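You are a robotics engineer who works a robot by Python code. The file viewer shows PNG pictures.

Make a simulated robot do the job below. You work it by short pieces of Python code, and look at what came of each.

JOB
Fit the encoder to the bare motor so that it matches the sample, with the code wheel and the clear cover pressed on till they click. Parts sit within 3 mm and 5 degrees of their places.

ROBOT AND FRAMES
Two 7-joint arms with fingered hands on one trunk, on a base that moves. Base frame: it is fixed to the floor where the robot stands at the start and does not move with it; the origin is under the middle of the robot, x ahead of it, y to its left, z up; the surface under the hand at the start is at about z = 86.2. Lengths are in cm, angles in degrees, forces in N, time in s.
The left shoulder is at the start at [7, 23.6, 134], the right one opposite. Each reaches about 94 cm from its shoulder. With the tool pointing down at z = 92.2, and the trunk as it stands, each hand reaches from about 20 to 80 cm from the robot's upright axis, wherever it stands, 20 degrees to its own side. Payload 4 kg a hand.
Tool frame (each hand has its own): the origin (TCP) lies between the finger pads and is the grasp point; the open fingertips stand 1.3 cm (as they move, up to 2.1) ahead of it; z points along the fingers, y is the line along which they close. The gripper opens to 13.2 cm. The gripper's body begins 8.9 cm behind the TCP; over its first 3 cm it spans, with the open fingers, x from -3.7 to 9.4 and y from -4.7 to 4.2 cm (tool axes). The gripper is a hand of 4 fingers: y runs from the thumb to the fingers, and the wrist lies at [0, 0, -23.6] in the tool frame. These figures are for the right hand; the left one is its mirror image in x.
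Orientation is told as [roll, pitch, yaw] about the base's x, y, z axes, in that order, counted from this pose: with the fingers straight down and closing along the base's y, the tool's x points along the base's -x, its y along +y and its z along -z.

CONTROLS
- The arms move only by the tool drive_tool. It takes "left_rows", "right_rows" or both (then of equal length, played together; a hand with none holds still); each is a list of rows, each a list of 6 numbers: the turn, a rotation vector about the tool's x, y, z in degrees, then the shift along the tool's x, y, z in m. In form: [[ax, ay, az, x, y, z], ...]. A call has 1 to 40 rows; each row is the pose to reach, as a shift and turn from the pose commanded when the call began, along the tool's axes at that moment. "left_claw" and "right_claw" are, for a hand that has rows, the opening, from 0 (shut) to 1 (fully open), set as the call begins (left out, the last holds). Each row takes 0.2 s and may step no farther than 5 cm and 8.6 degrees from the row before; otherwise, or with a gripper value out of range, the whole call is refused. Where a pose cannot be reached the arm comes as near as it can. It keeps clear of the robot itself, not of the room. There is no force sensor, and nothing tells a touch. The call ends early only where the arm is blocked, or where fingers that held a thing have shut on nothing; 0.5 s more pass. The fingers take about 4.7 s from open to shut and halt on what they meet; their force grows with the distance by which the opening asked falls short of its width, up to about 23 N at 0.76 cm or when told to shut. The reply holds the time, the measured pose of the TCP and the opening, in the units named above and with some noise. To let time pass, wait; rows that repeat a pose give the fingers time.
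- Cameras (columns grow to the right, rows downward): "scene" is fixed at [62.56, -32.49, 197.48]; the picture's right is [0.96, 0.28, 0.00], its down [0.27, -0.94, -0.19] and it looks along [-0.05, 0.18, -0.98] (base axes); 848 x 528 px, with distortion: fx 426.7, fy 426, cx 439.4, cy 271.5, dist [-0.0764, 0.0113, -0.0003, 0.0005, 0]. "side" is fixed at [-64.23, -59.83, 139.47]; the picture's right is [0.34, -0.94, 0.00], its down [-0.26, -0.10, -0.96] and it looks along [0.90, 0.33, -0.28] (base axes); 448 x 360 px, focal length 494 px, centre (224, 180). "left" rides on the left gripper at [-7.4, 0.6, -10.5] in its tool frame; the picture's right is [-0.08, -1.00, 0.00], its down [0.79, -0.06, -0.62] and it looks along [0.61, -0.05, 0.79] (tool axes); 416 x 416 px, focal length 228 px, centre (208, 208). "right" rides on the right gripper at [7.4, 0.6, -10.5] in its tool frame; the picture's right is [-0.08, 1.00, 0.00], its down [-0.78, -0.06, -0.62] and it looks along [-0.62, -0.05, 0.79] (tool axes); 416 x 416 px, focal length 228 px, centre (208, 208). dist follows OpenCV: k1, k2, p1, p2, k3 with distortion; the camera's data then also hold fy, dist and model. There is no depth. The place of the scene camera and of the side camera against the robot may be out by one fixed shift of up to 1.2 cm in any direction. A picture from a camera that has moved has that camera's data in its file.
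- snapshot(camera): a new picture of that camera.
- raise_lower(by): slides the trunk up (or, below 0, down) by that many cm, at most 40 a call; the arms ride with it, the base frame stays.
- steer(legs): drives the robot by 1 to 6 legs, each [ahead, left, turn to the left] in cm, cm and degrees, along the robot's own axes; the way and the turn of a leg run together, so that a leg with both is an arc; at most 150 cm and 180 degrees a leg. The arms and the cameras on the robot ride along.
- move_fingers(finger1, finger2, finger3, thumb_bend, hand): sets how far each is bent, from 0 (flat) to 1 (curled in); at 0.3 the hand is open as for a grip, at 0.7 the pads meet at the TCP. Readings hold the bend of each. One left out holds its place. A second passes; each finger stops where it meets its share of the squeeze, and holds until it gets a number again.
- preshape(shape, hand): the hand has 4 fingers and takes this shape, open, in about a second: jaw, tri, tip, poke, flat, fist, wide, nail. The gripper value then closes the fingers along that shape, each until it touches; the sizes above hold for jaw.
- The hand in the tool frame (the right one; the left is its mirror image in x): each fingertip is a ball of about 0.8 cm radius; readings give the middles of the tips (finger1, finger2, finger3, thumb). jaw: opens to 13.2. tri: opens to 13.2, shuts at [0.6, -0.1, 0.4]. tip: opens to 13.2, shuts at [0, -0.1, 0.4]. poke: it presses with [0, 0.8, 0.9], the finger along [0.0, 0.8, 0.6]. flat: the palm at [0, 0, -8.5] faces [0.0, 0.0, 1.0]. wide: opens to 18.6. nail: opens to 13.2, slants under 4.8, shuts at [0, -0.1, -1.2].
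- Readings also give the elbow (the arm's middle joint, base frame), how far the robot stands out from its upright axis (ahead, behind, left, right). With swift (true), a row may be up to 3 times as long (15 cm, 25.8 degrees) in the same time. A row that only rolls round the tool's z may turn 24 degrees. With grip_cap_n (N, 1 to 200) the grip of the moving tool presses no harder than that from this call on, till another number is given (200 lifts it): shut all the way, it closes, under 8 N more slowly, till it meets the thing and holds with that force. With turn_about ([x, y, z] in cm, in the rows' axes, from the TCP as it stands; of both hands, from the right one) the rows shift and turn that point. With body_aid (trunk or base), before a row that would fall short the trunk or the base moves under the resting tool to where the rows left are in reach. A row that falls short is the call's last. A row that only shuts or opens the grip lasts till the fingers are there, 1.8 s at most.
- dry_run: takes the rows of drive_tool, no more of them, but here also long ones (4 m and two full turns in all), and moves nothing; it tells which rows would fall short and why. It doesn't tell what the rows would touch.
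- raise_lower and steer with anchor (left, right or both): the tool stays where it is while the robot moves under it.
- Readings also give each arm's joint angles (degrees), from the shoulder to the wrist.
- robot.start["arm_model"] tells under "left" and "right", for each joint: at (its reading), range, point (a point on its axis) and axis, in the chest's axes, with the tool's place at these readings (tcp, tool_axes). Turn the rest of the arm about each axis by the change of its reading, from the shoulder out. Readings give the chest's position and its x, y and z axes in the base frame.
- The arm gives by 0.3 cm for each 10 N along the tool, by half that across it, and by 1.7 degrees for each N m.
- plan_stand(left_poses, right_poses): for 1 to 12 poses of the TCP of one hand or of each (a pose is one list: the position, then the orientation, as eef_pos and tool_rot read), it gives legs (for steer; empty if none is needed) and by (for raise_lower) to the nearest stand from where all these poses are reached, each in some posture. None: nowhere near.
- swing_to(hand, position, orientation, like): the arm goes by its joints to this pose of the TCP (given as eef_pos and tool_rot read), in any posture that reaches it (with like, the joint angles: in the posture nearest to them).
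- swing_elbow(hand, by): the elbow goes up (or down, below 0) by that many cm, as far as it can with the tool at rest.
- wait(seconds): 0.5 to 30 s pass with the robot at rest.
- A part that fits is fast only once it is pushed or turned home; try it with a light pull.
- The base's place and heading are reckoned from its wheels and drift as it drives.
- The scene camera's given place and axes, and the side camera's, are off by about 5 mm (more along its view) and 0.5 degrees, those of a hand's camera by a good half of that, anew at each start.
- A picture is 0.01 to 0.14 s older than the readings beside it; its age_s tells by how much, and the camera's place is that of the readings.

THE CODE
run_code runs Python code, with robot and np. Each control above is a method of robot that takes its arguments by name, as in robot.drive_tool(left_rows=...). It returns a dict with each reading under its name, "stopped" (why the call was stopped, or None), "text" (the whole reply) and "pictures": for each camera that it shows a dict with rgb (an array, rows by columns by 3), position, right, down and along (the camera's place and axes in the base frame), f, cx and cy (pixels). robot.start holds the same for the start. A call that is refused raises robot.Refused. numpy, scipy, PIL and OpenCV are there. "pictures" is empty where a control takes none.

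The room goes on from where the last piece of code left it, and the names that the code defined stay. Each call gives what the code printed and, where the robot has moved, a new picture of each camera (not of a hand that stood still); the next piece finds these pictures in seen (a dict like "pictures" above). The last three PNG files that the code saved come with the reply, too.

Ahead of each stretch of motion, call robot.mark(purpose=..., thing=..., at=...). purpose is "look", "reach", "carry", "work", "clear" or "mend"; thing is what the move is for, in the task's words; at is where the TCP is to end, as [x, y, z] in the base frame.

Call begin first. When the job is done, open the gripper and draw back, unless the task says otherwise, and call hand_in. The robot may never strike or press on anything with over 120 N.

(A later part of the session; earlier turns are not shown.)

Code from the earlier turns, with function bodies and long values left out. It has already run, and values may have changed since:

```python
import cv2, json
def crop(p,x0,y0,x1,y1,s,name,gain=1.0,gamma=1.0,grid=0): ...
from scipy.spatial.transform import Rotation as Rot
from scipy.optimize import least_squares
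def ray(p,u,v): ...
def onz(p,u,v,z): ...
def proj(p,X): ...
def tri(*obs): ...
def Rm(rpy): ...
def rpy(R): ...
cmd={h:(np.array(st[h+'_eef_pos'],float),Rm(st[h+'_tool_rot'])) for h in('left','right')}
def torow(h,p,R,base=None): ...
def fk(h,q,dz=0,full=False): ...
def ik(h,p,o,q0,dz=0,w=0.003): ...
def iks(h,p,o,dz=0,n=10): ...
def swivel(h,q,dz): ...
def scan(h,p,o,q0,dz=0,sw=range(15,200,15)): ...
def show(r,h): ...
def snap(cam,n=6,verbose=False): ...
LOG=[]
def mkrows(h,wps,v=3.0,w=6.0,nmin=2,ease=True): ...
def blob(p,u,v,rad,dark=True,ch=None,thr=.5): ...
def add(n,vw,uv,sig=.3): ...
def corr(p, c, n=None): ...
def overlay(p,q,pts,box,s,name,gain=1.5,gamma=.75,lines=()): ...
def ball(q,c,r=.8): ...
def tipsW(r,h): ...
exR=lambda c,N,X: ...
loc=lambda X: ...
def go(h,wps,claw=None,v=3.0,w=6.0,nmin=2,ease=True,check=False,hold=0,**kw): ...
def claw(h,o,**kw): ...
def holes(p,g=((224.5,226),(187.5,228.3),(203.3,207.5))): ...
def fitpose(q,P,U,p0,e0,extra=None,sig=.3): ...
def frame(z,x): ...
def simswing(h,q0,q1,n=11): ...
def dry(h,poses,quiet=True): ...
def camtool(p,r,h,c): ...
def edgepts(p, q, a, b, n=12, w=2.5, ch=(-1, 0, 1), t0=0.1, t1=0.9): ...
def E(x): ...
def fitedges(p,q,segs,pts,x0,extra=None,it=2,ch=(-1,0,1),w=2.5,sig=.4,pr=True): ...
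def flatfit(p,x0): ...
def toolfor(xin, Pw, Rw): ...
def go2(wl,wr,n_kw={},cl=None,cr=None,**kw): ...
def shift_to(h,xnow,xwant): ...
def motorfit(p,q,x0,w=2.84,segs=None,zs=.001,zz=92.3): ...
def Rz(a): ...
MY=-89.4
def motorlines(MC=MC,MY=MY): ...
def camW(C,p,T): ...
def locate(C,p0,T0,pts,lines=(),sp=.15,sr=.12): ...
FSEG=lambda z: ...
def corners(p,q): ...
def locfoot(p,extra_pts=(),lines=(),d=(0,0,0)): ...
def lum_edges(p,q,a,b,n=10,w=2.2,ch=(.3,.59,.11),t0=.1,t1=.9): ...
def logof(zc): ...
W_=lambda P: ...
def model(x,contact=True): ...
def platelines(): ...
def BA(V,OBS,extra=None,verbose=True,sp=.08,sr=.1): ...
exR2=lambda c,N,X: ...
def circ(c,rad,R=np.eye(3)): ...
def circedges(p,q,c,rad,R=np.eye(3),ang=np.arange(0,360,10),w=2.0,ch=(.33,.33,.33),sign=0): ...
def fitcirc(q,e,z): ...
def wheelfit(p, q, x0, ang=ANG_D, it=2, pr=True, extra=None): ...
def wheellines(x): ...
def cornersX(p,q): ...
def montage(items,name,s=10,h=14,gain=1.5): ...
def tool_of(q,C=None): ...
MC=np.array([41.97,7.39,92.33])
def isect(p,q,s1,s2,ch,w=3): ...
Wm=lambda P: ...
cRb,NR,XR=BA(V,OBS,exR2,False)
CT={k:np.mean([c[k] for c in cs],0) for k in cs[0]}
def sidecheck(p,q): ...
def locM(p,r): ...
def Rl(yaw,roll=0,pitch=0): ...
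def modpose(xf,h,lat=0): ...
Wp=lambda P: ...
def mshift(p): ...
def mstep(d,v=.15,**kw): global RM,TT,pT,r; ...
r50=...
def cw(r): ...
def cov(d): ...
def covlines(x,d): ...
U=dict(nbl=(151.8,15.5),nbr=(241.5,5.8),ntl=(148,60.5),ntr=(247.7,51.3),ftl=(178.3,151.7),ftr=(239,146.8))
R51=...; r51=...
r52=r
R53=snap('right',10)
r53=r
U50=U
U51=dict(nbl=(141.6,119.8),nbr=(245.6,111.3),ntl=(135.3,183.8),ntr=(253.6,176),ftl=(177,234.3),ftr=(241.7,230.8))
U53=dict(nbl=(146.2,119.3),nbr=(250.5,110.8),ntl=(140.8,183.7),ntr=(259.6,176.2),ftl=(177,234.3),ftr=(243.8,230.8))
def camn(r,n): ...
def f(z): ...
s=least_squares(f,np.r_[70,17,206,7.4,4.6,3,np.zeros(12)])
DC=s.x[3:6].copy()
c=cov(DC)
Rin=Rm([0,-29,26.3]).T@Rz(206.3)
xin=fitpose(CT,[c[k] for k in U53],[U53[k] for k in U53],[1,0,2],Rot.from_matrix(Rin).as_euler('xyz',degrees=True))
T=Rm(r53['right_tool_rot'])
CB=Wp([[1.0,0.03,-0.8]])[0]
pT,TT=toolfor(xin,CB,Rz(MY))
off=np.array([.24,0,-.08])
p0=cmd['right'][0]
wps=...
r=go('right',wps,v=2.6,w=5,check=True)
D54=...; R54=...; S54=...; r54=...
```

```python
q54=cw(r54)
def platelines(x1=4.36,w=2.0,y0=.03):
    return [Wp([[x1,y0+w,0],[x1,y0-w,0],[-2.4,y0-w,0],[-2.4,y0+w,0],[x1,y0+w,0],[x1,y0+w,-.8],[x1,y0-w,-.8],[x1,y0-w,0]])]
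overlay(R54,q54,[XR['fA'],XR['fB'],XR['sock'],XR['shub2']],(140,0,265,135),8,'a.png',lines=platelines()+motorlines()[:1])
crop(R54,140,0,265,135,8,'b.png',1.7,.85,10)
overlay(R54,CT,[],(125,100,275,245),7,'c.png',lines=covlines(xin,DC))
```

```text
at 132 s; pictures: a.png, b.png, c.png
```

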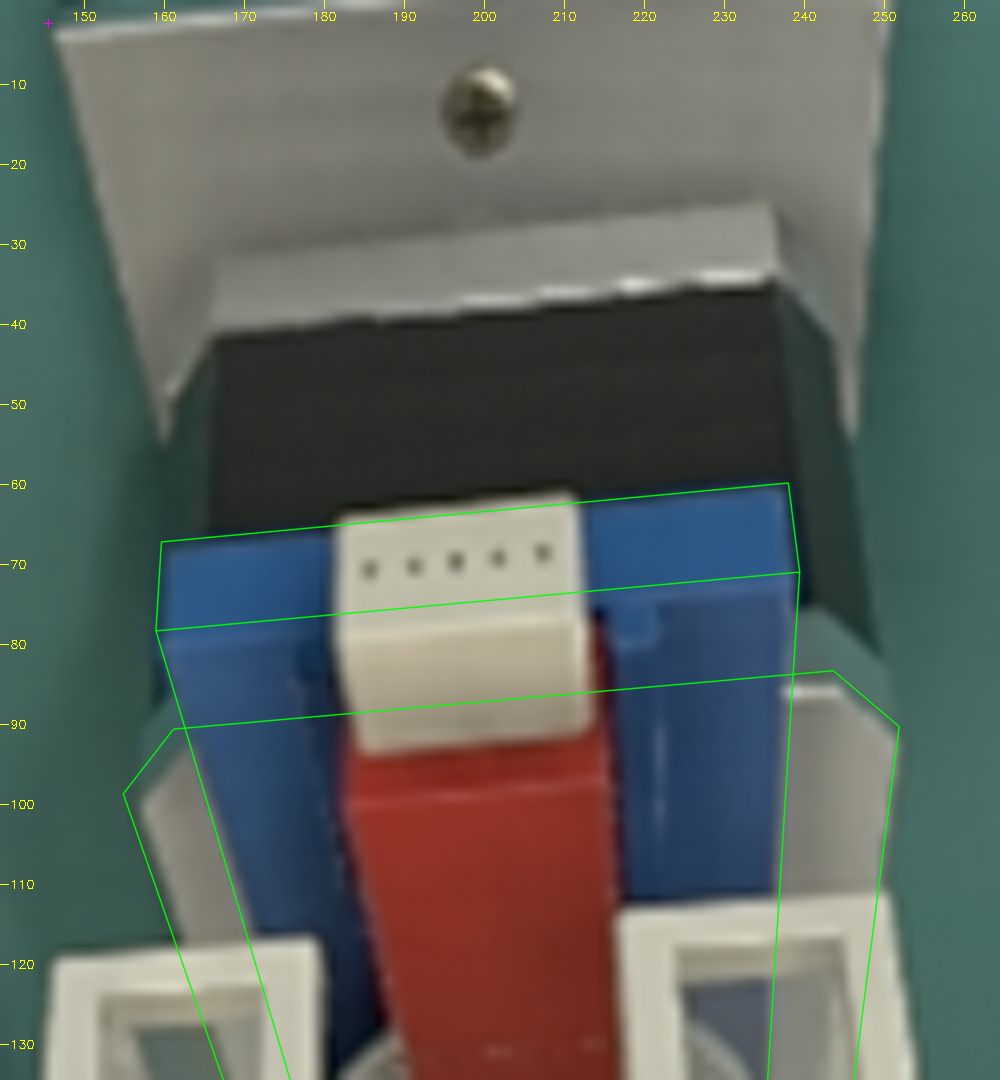

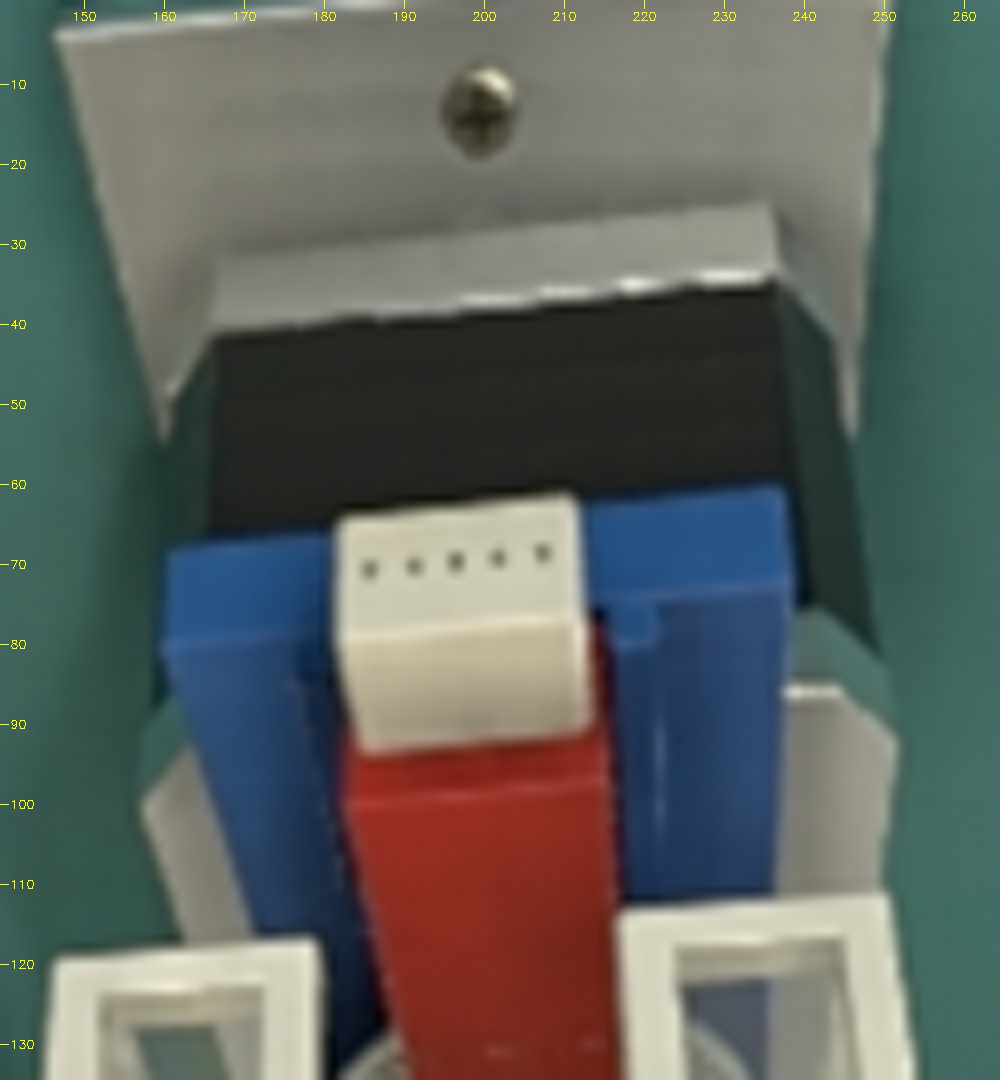

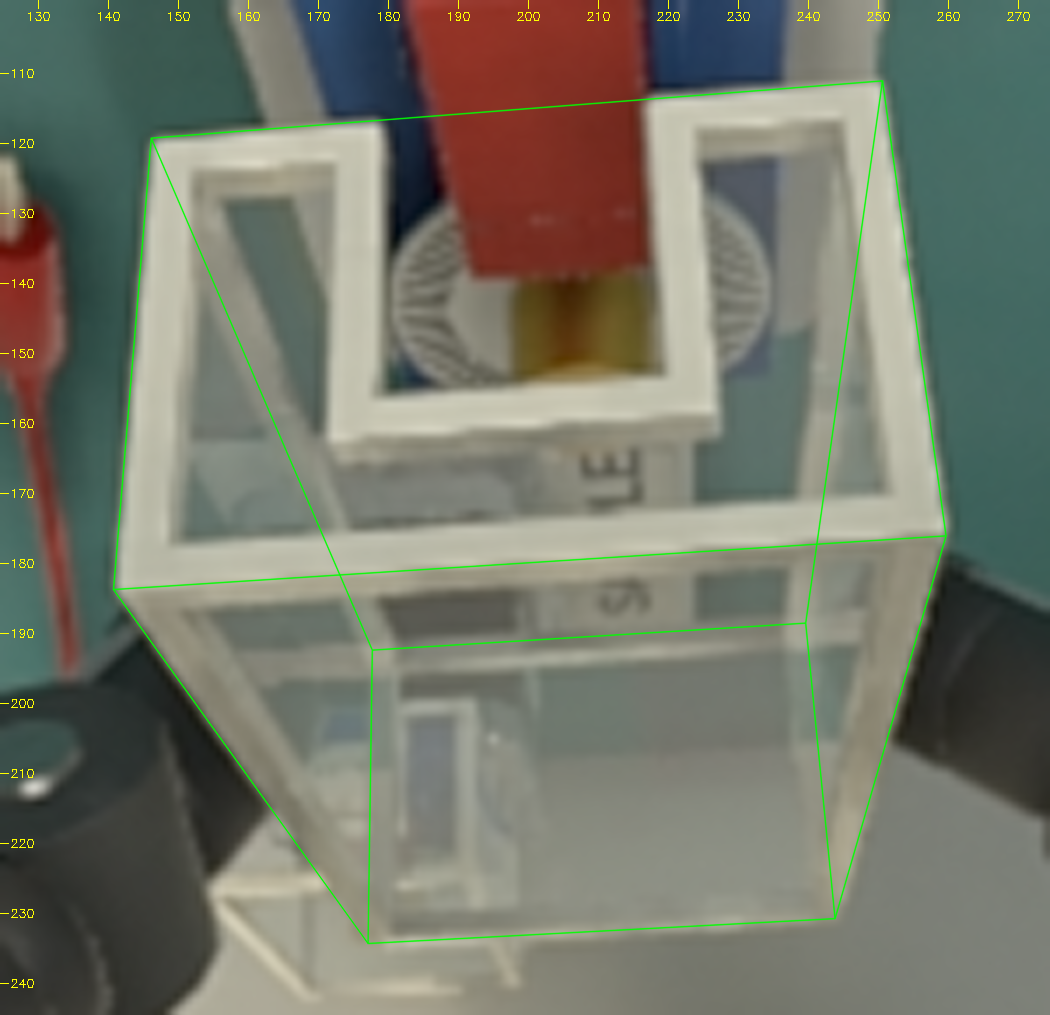

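```python
def Mw(P): return np.array(P,float)@Rz(MY).T+MC
OM=[(XR['fA'],(146.5,4.8)),(Mw([2.84,-2.33,0]),(244.6,85.8)),(Mw([2.33,-2.84,0]),(251.8,92)),(Mw([2.84,2.33,0]),(163,92.8)),(Mw([2.33,2.84,0]),(157.2,100)),(Mw([-2.84,-2.33,0]),(238,147.3))]
OP=dict(ntl=(159.7,80.3),ntr=(238.8,72.6),nbl=(160.4,68.3),nbr=(237.6,60.2),ftr=(234.2,153.3))
def f(z):
    q=camn(r54,z[:6]); x=np.array([z[6],z[7],92.33,0,0,z[8]]); c=cov(z[9:12])
    return np.concatenate([(proj(q,P)[0]-u)/.7 for P,u in OM]+[(proj(q,E(x)@c[k]+x[:3])[0]-OP[k])/.35 for k in OP]+[z[:6]/np.array([.12]*3+[.15]*3)])
s=least_squares(f,np.r_[np.zeros(6),42,6.4,MY,6.8,4,.8]); print(s.x,'\n',np.sqrt(np.diag(np.linalg.inv(s.jac.T@s.jac))),'\n',s.fun)
n=s.x[:6]; pt=np.array(r54['right_eef_pos'])+n[:3]; Tt=Rot.from_rotvec(np.radians(n[3:])).as_matrix()@Rm(r54['right_tool_rot'])
print('cover',pt+Tt@xin[:3],Rot.from_matrix(Tt@E(xin)).as_euler('xyz',degrees=True))
xp=np.array([s.x[6],s.x[7],92.33,0,0,s.x[8]]); DP=s.x[9:12]
overlay(R54,camn(r54,n),[],(150,50,260,165),9,'a.png',lines=covlines(xp,DP))
crop(D54,55,175,150,245,11,'d.png',1.6,.8,10)
crop(S54,375,105,470,215,9,'s.png',1.6,.8,10)
```

```text
[  0.04  -0.1    0.1   -0.07   0.06  -0.01  42.07   6.39 -89.14   6.71   3.98   0.88] 
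 [0.02 0.05 0.05 0.14 0.13 0.14 0.02 0.04 0.24 0.07 0.03 0.02] 
 [ 0.35 -1.43 -1.03 -0.18  0.17  0.6   0.25  0.09 -0.35  1.02  0.7   0.07 -0.06 -0.16  0.31  0.04 -0.01 -0.61 -0.68  0.69  0.65  0.04  0.36 -0.86
  0.85 -0.48  0.42 -0.09]
cover [42.18  6.45 96.02] [ -0.07  -0.09 -89.69]
at 132 s; pictures: a.png, d.png, s.png
```

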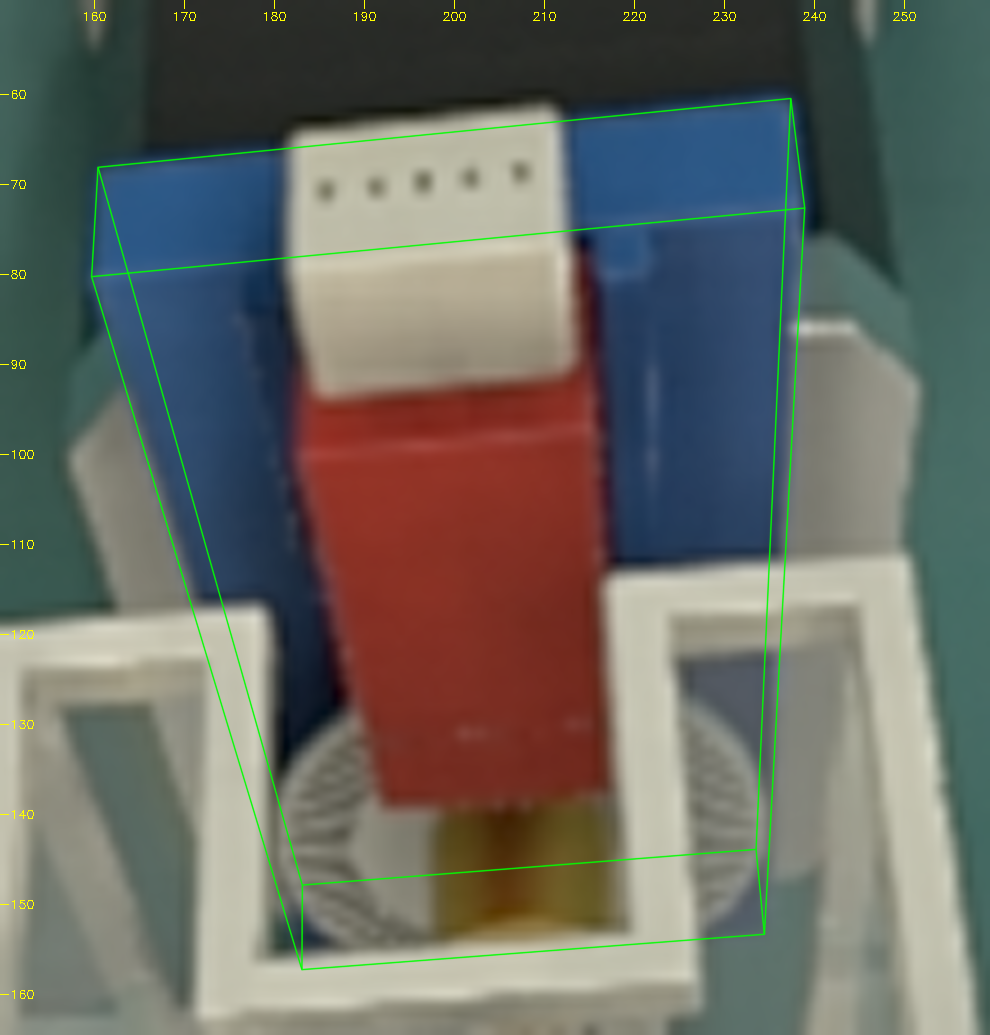

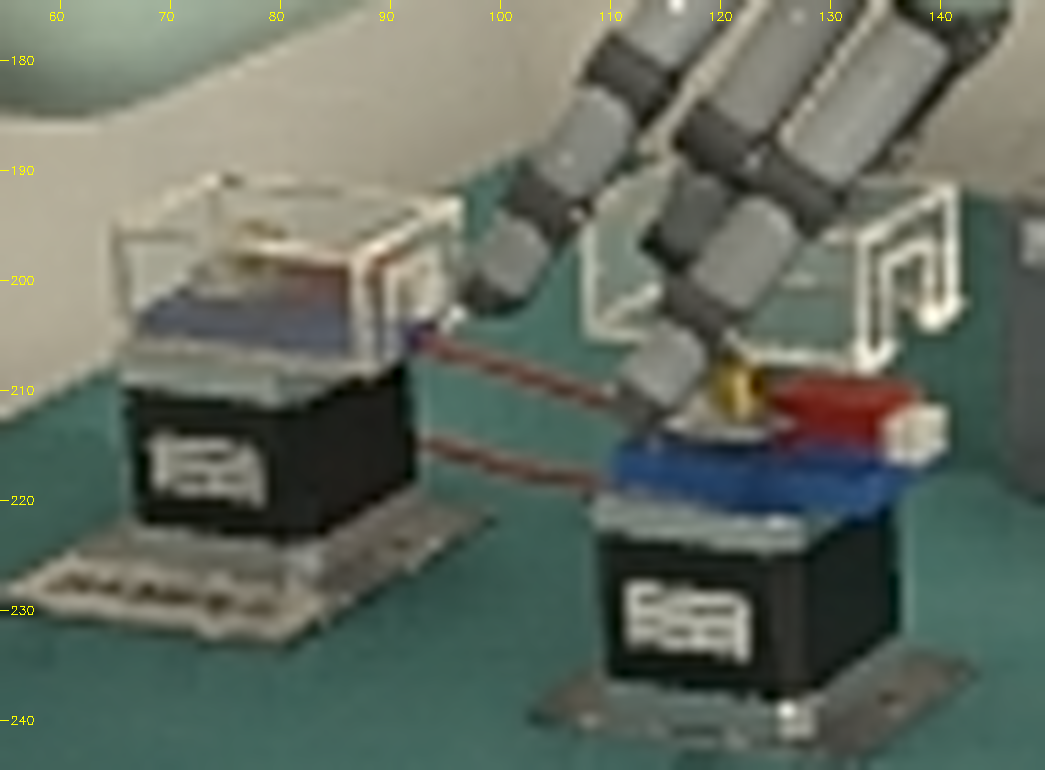

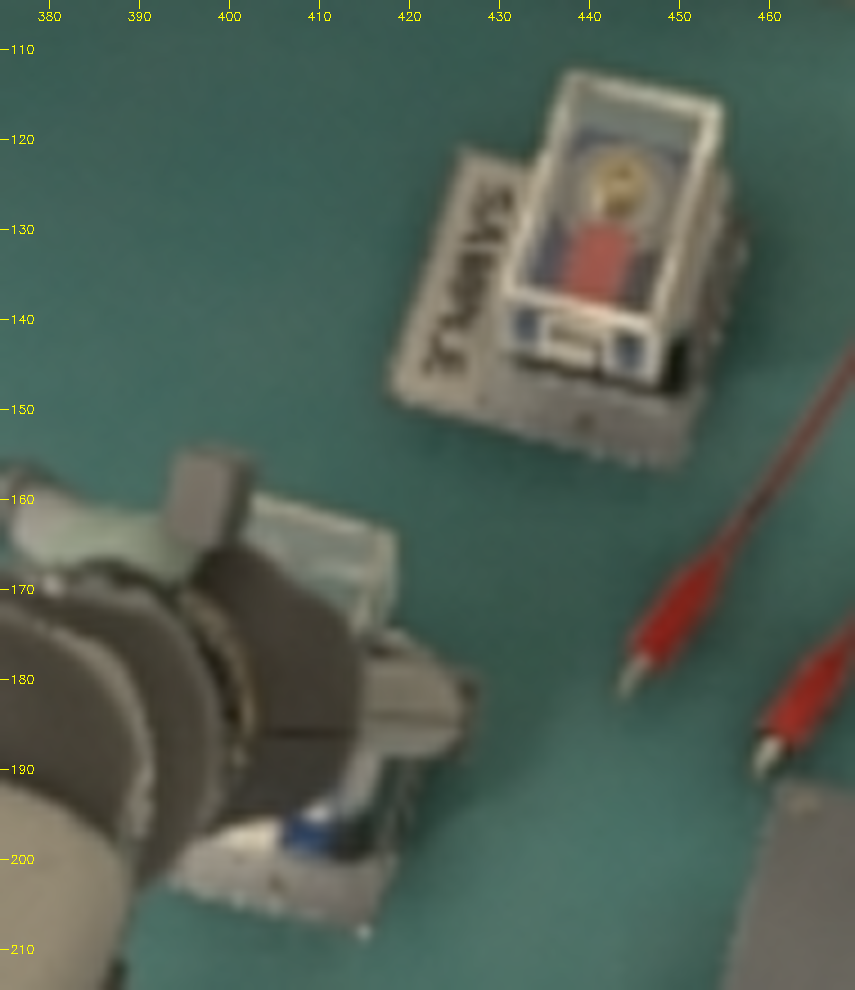

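```python
p0,T0=cmd['right']; T1=Rz(.5)@T0
r=go('right',[(p0+[-.11,-.06,-1.0],T1),(p0+[-.11,-.06,-2.5],T1)],v=.6)
R55=snap('right',10); r55=r; D55=snap('side',8)
crop(R55,135,90,265,205,8,'a.png',1.7,.85,10)
overlay(R55,camn(r55,n),[],(135,90,265,205),8,'b.png',lines=covlines(xp,DP)+motorlines()[:1])
overlay(R55,camn(r55,n),[XR['fA'],XR['fB']],(130,0,275,100),7,'c.png')
```

```text
cmd [41.68  6.45 95.94] [ -0.11 -29.82  91.18] 7 rows
t 133.4 stopped None | [41.8, 6.64, 95.97] [0.0, -29.8, 90.9] open 4.08 
 q [94.7, 23.1, -116.7, 114.9, -35.6, -4.8, -4.5] tips [[2.31, 8.89, -0.11], [-0.09, 2.73, 0.51], [-2.33, 7.8, 0.56], [0.0, -3.04, 0.29]] chest [0.46, -0.09, 133.93]
{"right joints allow a turn about the tool's z of": [190.0, -180.0]}
at 133 s; pictures: scene, right, side, a.png, b.png, c.png
```

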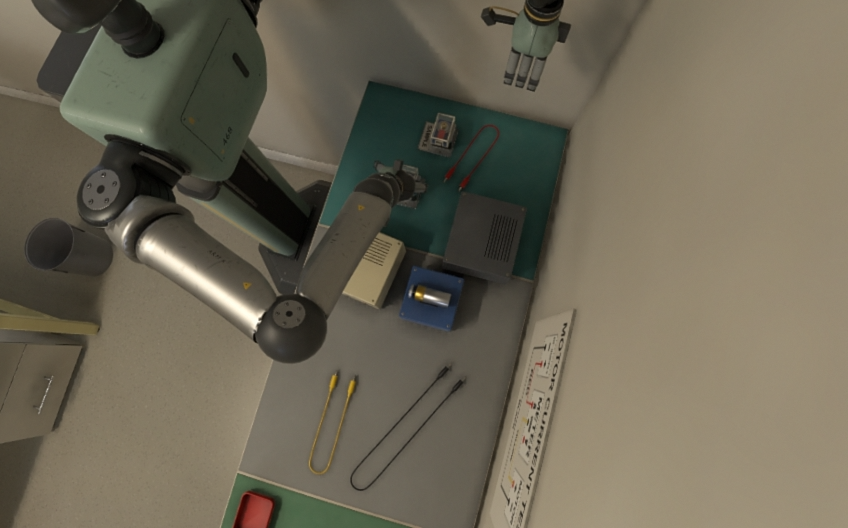

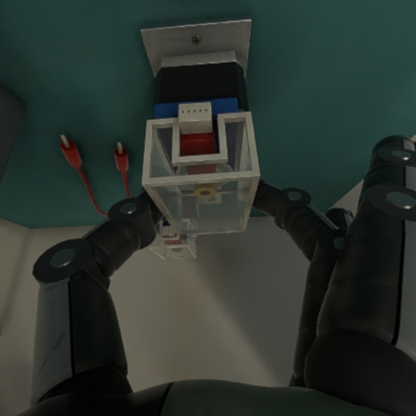

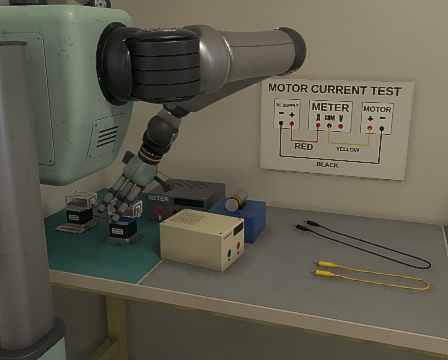

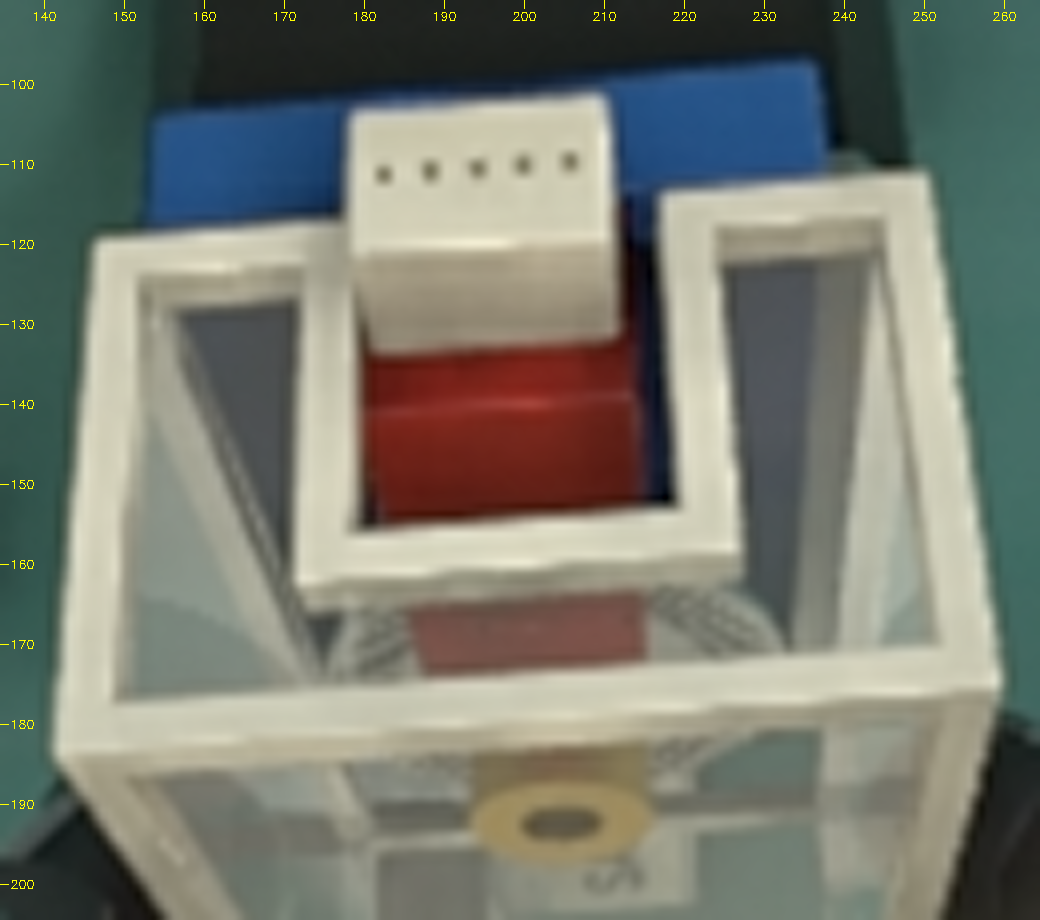

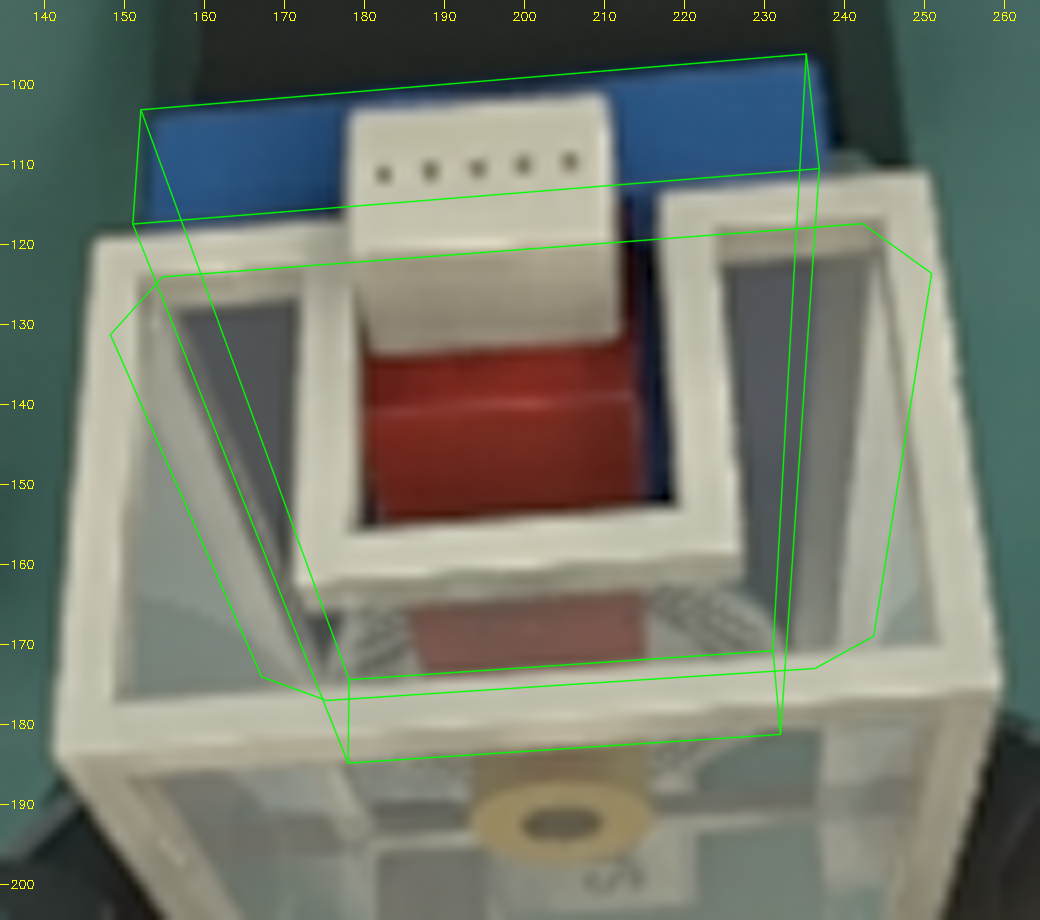

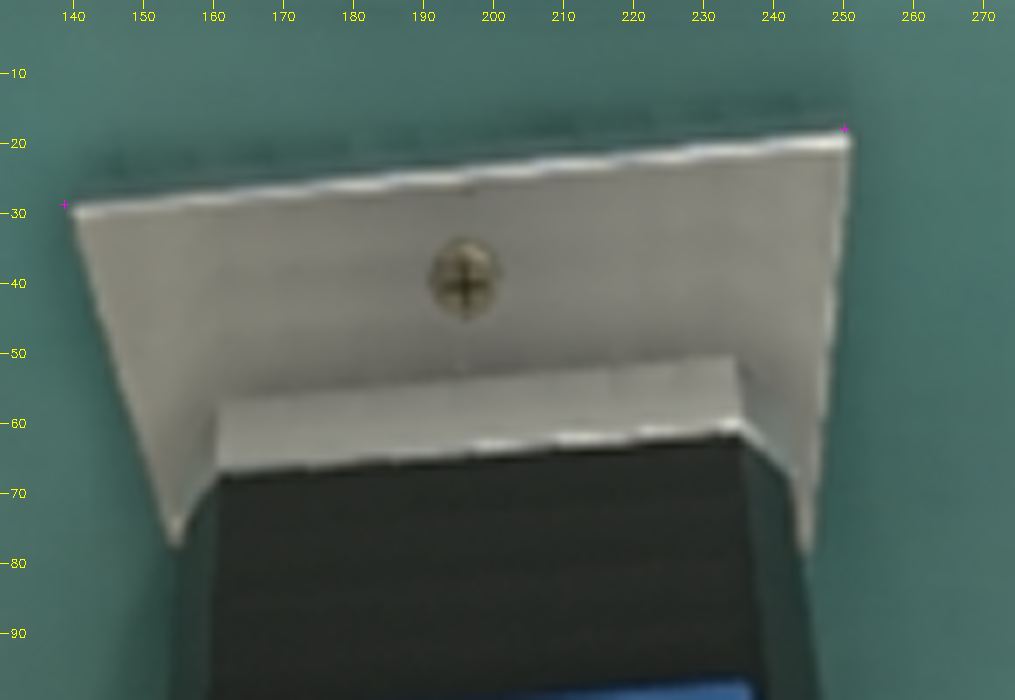

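```python
OP55=dict(nbl=(153.5,104.0),nbr=(236.7,96.7))
OM55=[(XR['fA'],(139.8,29.6)),(XR['fB'],(251.2,19.3))]
def f(z):
    x=np.array([z[6],z[7],92.33,0,0,z[8]]); c=cov(z[9:12]); o=[]
    for rr,nn,om,op in((r54,z[:6],OM,OP),(r55,z[12:18],OM55,OP55)):
        q=camn(rr,nn)
        o+=[(proj(q,P)[0]-u)/.7 for P,u in om]+[(proj(q,E(x)@c[k]+x[:3])[0]-op[k])/.3 for k in op]+[nn/np.array([.12]*3+[.15]*3)]
    o.append((proj(q,z[18:21])[0]-(204.6,192.2))/.3); o.append((z[18:21]-[42.0,7.41,94.95])/.05)
    o.append([(Rz(z[8]).T@(z[18:21]-x[:3]))[1]/.04])
    return np.concatenate(o)
s=least_squares(f,np.r_[np.zeros(6),42,6.4,MY,6.8,4,.8,np.zeros(6),42,7.4,95]); print(s.x,'\n',np.sqrt(np.diag(np.linalg.inv(s.jac.T@s.jac))),'\n',s.fun)
def truep(rr,n): return np.array(rr['right_eef_pos'])+n[:3],Rot.from_rotvec(np.radians(n[3:])).as_matrix()@Rm(rr['right_tool_rot'])
for rr,nn in((r54,s.x[:6]),(r55,s.x[12:18])):
    pt,Tt=truep(rr,nn); print('cover',pt+Tt@xin[:3],Rot.from_matrix(Tt@E(xin)).as_euler('xyz',degrees=True),'tcp',pt)
xp=np.array([s.x[6],s.x[7],92.33,0,0,s.x[8]]); DP=s.x[9:12]; HUB=s.x[18:21]; n55=s.x[12:18]
crop(D55,55,175,150,245,11,'d.png',1.6,.8,10)
```

```text
[  0.03  -0.11   0.09  -0.03   0.05   0.02  42.06   6.37 -89.03   6.71   3.97   0.89   0.1   -0.1    0.03  -0.11   0.03  -0.01  42.02   7.44  95.  ] 
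 [0.02 0.04 0.05 0.14 0.13 0.13 0.02 0.04 0.18 0.06 0.02 0.02 0.02 0.04 0.04 0.14 0.13 0.13 0.02 0.05 0.03] 
 [ 0.25 -1.25 -1.17  0.21  0.03  0.97  0.13  0.38 -0.48  1.29  0.54  0.27  0.09 -0.07  0.25 -0.08  0.16 -0.89 -0.92  0.36  1.04  0.06  0.29 -0.95
  0.78 -0.22  0.34  0.15 -0.15 -0.14  0.37 -0.82 -0.23 -0.06  0.16  0.72  0.85 -0.85  0.25 -0.7   0.21 -0.09 -0.14 -0.42  0.34  0.54  1.04 -0.53]
cover [42.17  6.44 96.01] [ -0.06  -0.05 -89.66] tcp [42.16  6.55 98.45]
cover [41.91  6.43 93.56] [ -0.12  -0.12 -89.14] tcp [41.9   6.54 96.  ]
at 133 s; pictures: d.png
```

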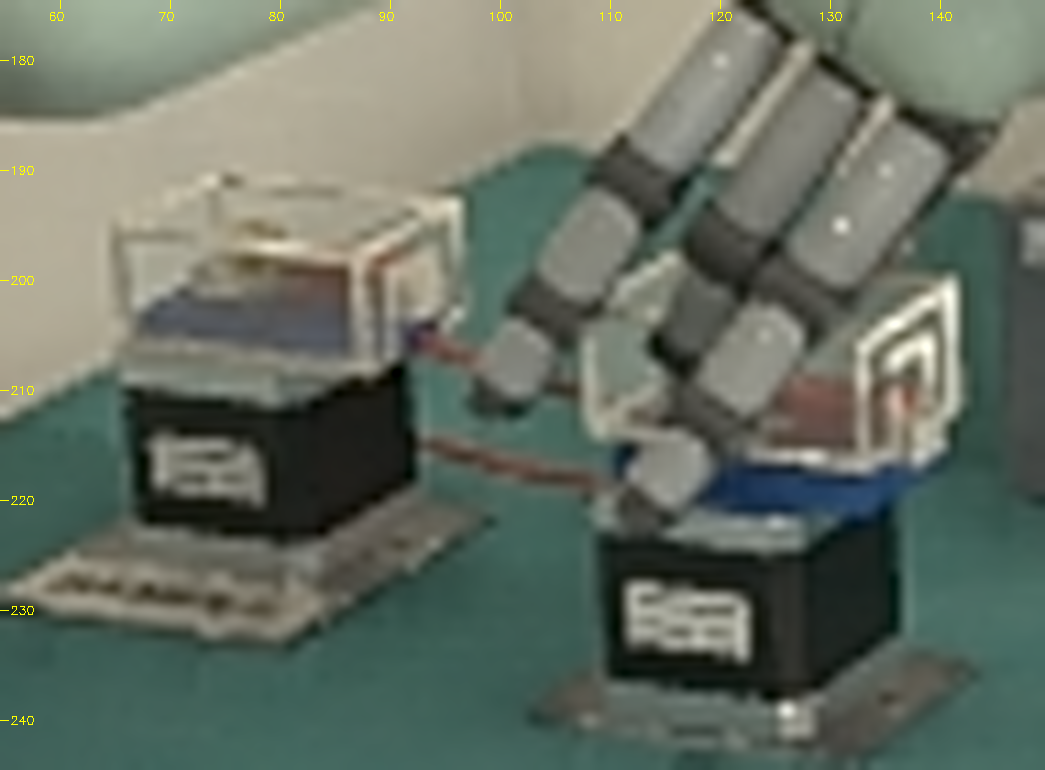

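```python
p0,T0=cmd['right']
r=go('right',[(p0+[.15,-.05,-.2],T0)],v=.3)
R56=snap('right',10); r56=r
def track(pa,pb,pts,h=5,w=14):
    ga=pa['rgbf'].astype(np.float32); gb=pb['rgbf'].astype(np.float32); out=[]
    for (u,v),(gu,gv) in pts:
        t=cv2.resize(cv2.getRectSubPix(ga,(2*h+1,2*h+1),(u,v)),None,fx=10,fy=10,interpolation=cv2.INTER_CUBIC)
        b=cv2.resize(cv2.getRectSubPix(gb,(2*w+1,2*w+1),(float(gu),float(gv))),None,fx=10,fy=10,interpolation=cv2.INTER_CUBIC)
        m=cv2.matchTemplate(b,t,cv2.TM_CCOEFF_NORMED); _,sc,_,l=cv2.minMaxLoc(m)
        out.append((gu+l[0]/10-(w-h),gv+l[1]/10-(w-h),sc))
    return np.array(out)
q55=camn(r55,n55)
LM=[onz(q55,139.8,29.6,86.69),onz(q55,251.2,19.3,86.69),onz(q55,196,40,86.8),onz(q55,160.5,67,87.9),onz(q55,153.5,104,92.33),onz(q55,236.7,96.7,92.33),onz(q55,204.6,192.2,95.0),onz(q55,63,139,86.7),onz(q55,119,146,86.7)]
def where(p,r,xi=None,use=range(9),thr=.8):
    xi=xin if xi is None else xi
    q=camn(r,n55); t=track(R55,p,[(tuple(proj(q55,P)[0]),proj(q,P)[0]) for P in LM],4,9); print(t[:,2])
    p0,T0=truep(r,n55); pt,Tt=locate(CT,p0,T0,[(LM[i],t[i,:2]) for i in use if t[i,2]>thr],sp=.12,sr=.12)
    print('cover',pt+Tt@xi[:3],Rot.from_matrix(Tt@E(xi)).as_euler('xyz',degrees=True),'tcp-cmd',pt-cmd['right'][0],'plate',xp); return pt,Tt
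pt,Tt=where(R56,r56)
overlay(R56,CT,[],(130,90,270,240),7,'a.png',lines=covlines(xin,DC))
```

```text
cmd [41.83  6.4  95.74] [ -0.11 -29.82  91.18] 2 rows
t 134.0 stopped None | [42.06, 6.53, 95.84] [-0.1, -29.8, 90.9] open 4.08 
 q [94.5, 23.0, -116.8, 114.3, -35.5, -4.7, -4.8] tips [[2.31, 8.89, -0.11], [-0.09, 2.73, 0.51], [-2.33, 7.8, 0.56], [0.0, -3.04, 0.29]] chest [0.47, -0.09, 133.93]
{"right joints allow a turn about the tool's z of": [190.0, -180.0]}
[0.99 0.99 0.91 0.99 0.99 1.   0.99 0.98 0.99]
d [-0.06  0.11 -0.11 -0.04  0.04 -0.02] res [ 0.08  0.1   0.13  0.09 -0.28 -0.21  0.01  0.09  0.17  0.11  0.02 -0.05 -0.16 -0.01  0.1  -0.01 -0.07 -0.31]
cover [42.11  6.43 93.32] [ -0.08  -0.16 -89.21] tcp-cmd [0.28 0.14 0.02] plate [ 42.06   6.37  92.33   0.     0.   -89.03]
at 134 s; pictures: scene, side, a.png
```

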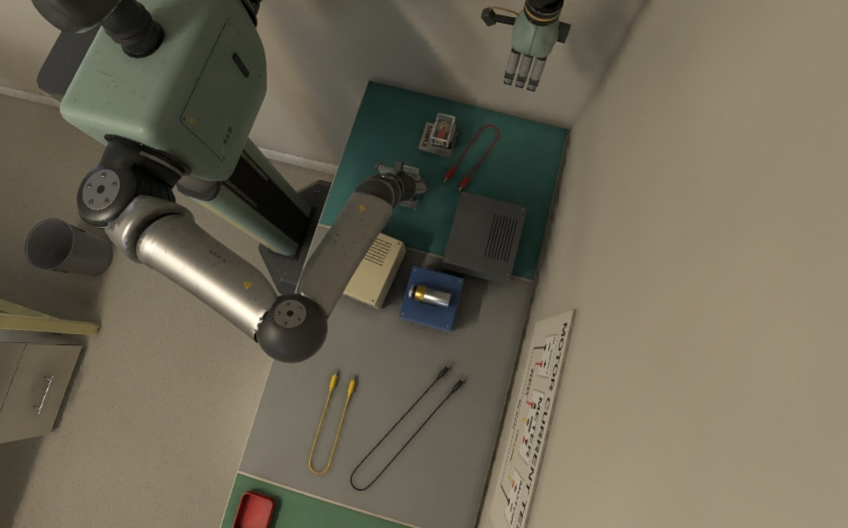

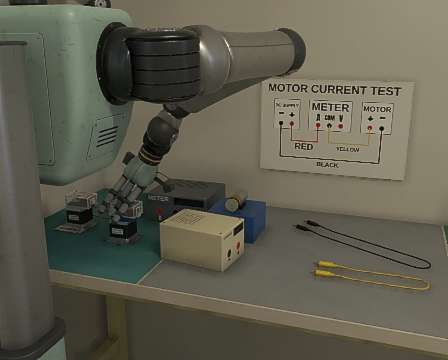

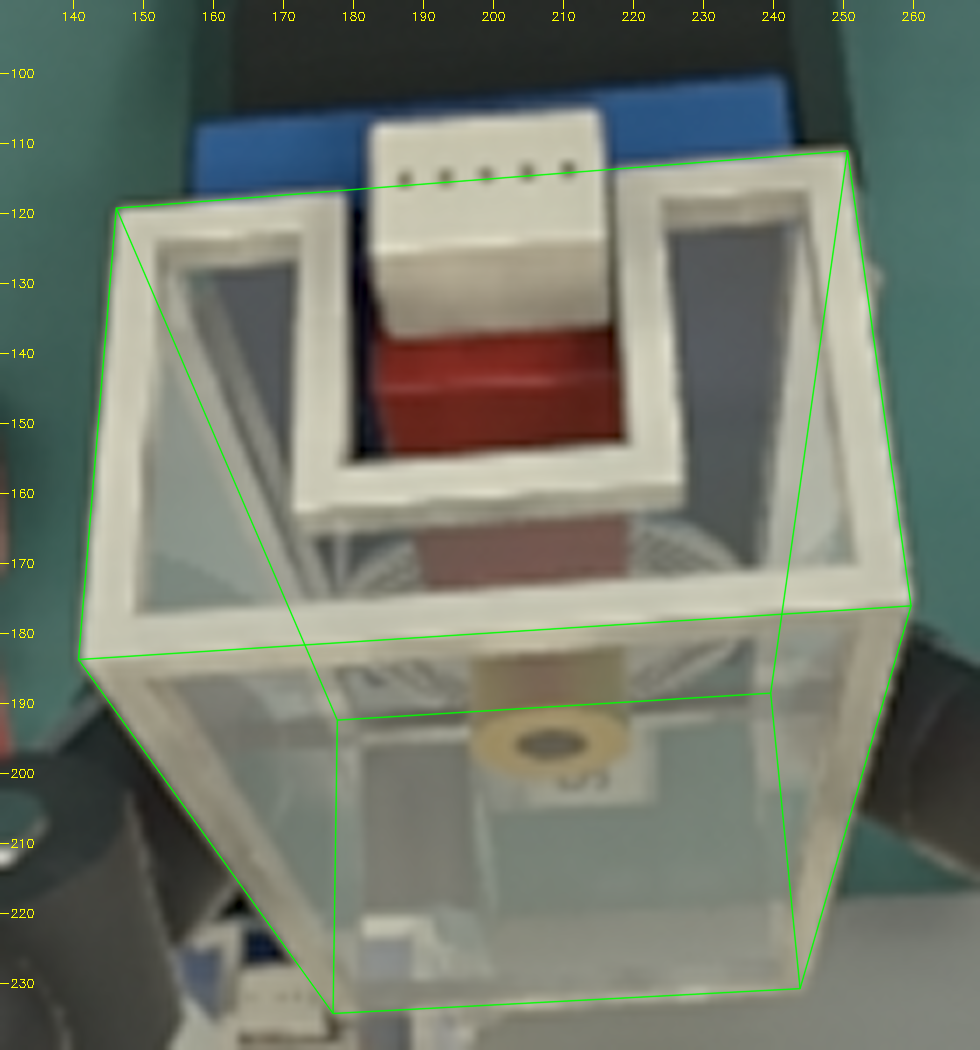

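```python
p0,T0=cmd['right']
r=go('right',[(p0+[-.01,-.06,-.08],T0),(p0+[-.01,-.06,-.6],T0)],v=.2)
R57=snap('right',10); r57=r
cc=cov(DC); CP=[cc['nbl'],cc['nbr'],cc['ntl'],cc['ntr'],cc['ftl'],cc['ftr']]
def inhand(p):
    a,b,H=DC[0]/2,DC[1]/2,DC[2]
    segs=[(cc['nbl'],cc['ntl']),(cc['nbr'],cc['ntr']),(cc['nbl'],[a,.95,0]),(cc['nbr'],[a,-.95,0]),(cc['ntl'],[0,b,H]),(cc['ntr'],[0,-b,H]),([0,-b,H],cc['ftr']),([-a,b*.3,H],cc['ftr'])]
    return fitedges(p,CT,segs,[],xin,extra=lambda x:(x-xin)/np.array([.3,.3,.3,3,3,3]),ch=(1,1,0),w=2.2,it=3)
inhand(R56); xi=inhand(R57)
pt,Tt=where(R57,r57,use=[0,1,2,3,6,7,8])
overlay(R57,CT,[],(130,90,270,240),7,'a.png',lines=covlines(xin,DC))
```

```text
cmd [41.82  6.34 95.14] [ -0.11 -29.82  91.18] 6 rows
t 135.4 stopped None | [42.04, 6.44, 95.48] [-0.2, -30.1, 91.0] open 4.11 
 q [94.0, 23.3, -117.0, 114.0, -35.1, -4.9, -5.6] tips [[2.31, 8.89, -0.11], [-0.09, 2.73, 0.51], [-2.33, 7.8, 0.56], [0.0, -3.04, 0.29]] chest [0.48, 0.03, 133.99]
{"right joints allow a turn about the tool's z of": [190.0, -180.0]}
pose [  1.29  -0.     2.05 180.08  29.34  -0.13] +- [0.01 0.02 0.02 0.39 0.22 0.23] cost 1.3
pose [  1.28   0.02   1.97 179.62  29.96  -0.13] +- [0.01 0.02 0.02 0.39 0.23 0.23] cost 1.4
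[0.99 0.99 0.88 1.   0.94 0.99 0.98 0.98 0.98]
d [ 0.03  0.06 -0.07 -0.06  0.04 -0.05] res [ 0.18  0.35  0.13 -0.07 -0.31 -0.25  0.11  0.24 -0.02  0.08 -0.09 -0.18 -0.1  -0.43]
cover [42.18  6.3  93.  ] [  0.     0.11 -89.19] tcp-cmd [0.35 0.07 0.3 ] plate [ 42.06   6.37  92.33   0.     0.   -89.03]
at 135 s; pictures: scene, right, side, a.png
```

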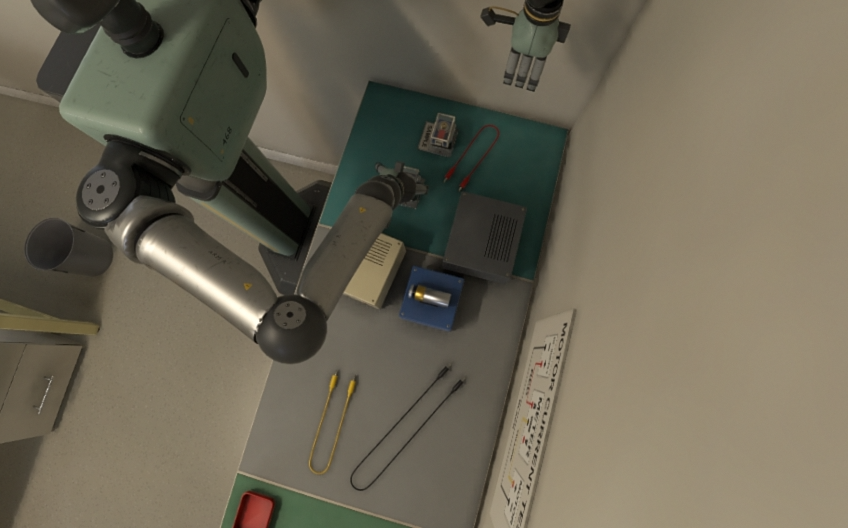

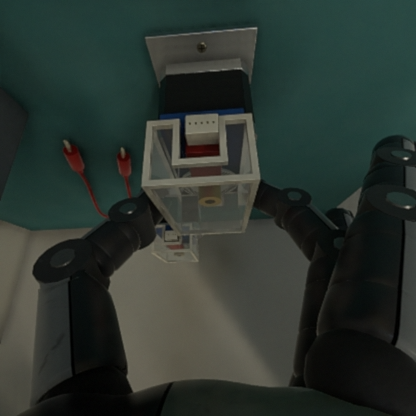

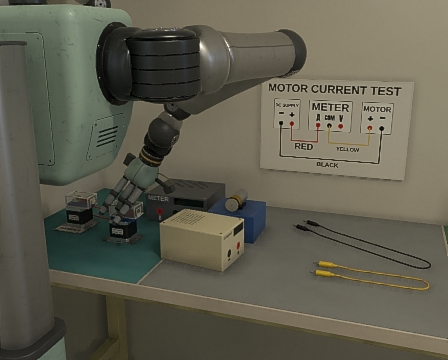

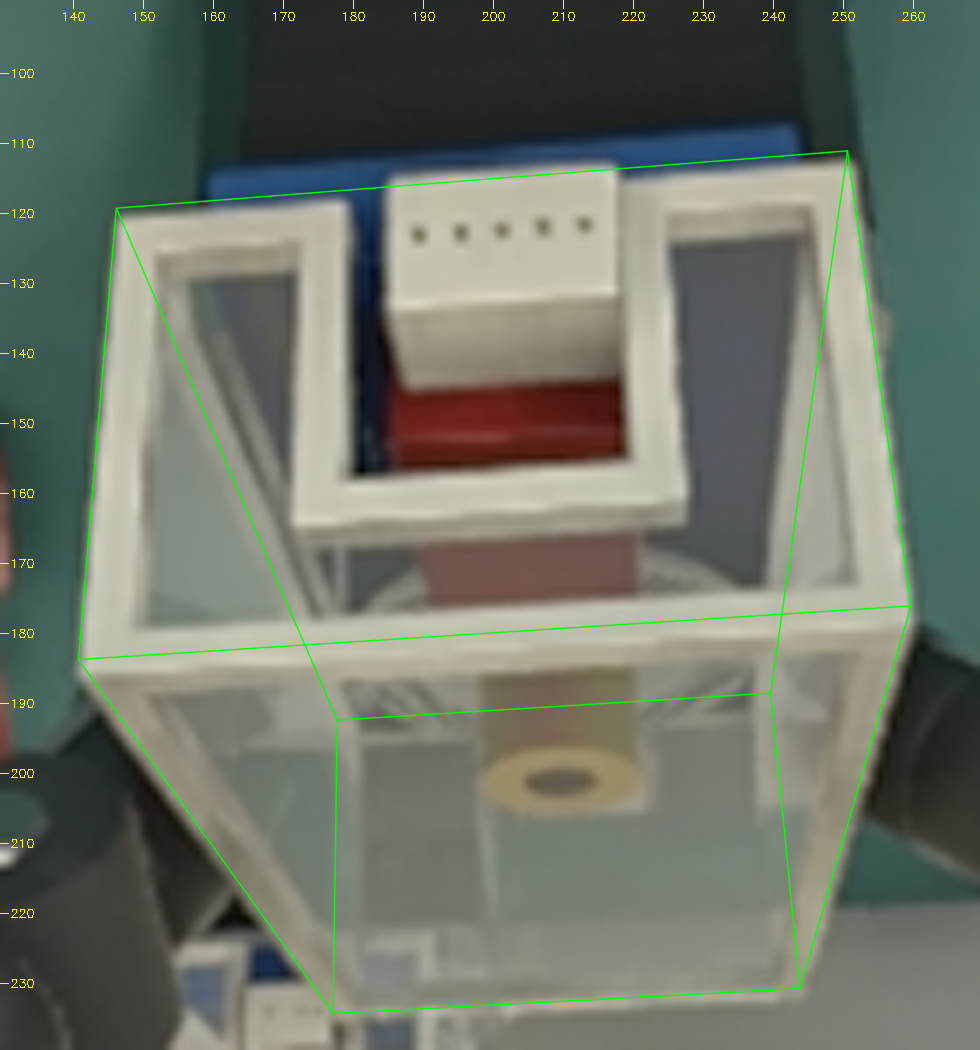

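```python
p0,T0=cmd['right']
r=go('right',[(p0+[-.05,.02,.12],T0),(p0+[-.14,.05,.12],T0)],v=.08)
R58=snap('right',10); r58=r
xi0=inhand(R56); xi=inhand(R58)-xi0+xin
pt,Tt=where(R58,r58,xi,use=[0,1,2,3,6,7,8])
overlay(R58,CT,[],(130,90,270,240),7,'a.png',lines=covlines(xin,DC))
```

```text
cmd [41.68  6.39 95.26] [ -0.11 -29.82  91.18] 5 rows
t 136.6 stopped None | [42.02, 6.46, 95.52] [-0.2, -29.9, 90.9] open 4.11 
 q [94.0, 23.2, -116.9, 114.2, -35.3, -4.9, -5.4] tips [[2.31, 8.89, -0.11], [-0.09, 2.73, 0.51], [-2.33, 7.8, 0.56], [0.0, -3.04, 0.29]] chest [0.53, 0.02, 133.98]
{"right joints allow a turn about the tool's z of": [190.0, -180.0]}
pose [  1.29  -0.     2.05 180.08  29.34  -0.13] +- [0.01 0.02 0.02 0.39 0.22 0.23] cost 1.3
pose [  1.29   0.01   1.99 179.65  29.91  -0.21] +- [0.01 0.02 0.02 0.4  0.22 0.23] cost 1.6
[0.99 0.99 0.92 0.99 0.95 0.99 0.98 0.98 0.98]
d [ 0.02  0.07 -0.08 -0.03  0.06 -0.08] res [ 0.12  0.06  0.08  0.13 -0.2  -0.18  0.21  0.17 -0.12  0.   -0.1  -0.19 -0.09 -0.17]
cover [42.15  6.29 93.08] [ -0.41  -0.62 -89.26] tcp-cmd [0.47 0.04 0.21] plate [ 42.06   6.37  92.33   0.     0.   -89.03]
at 137 s; pictures: scene, side, a.png
```

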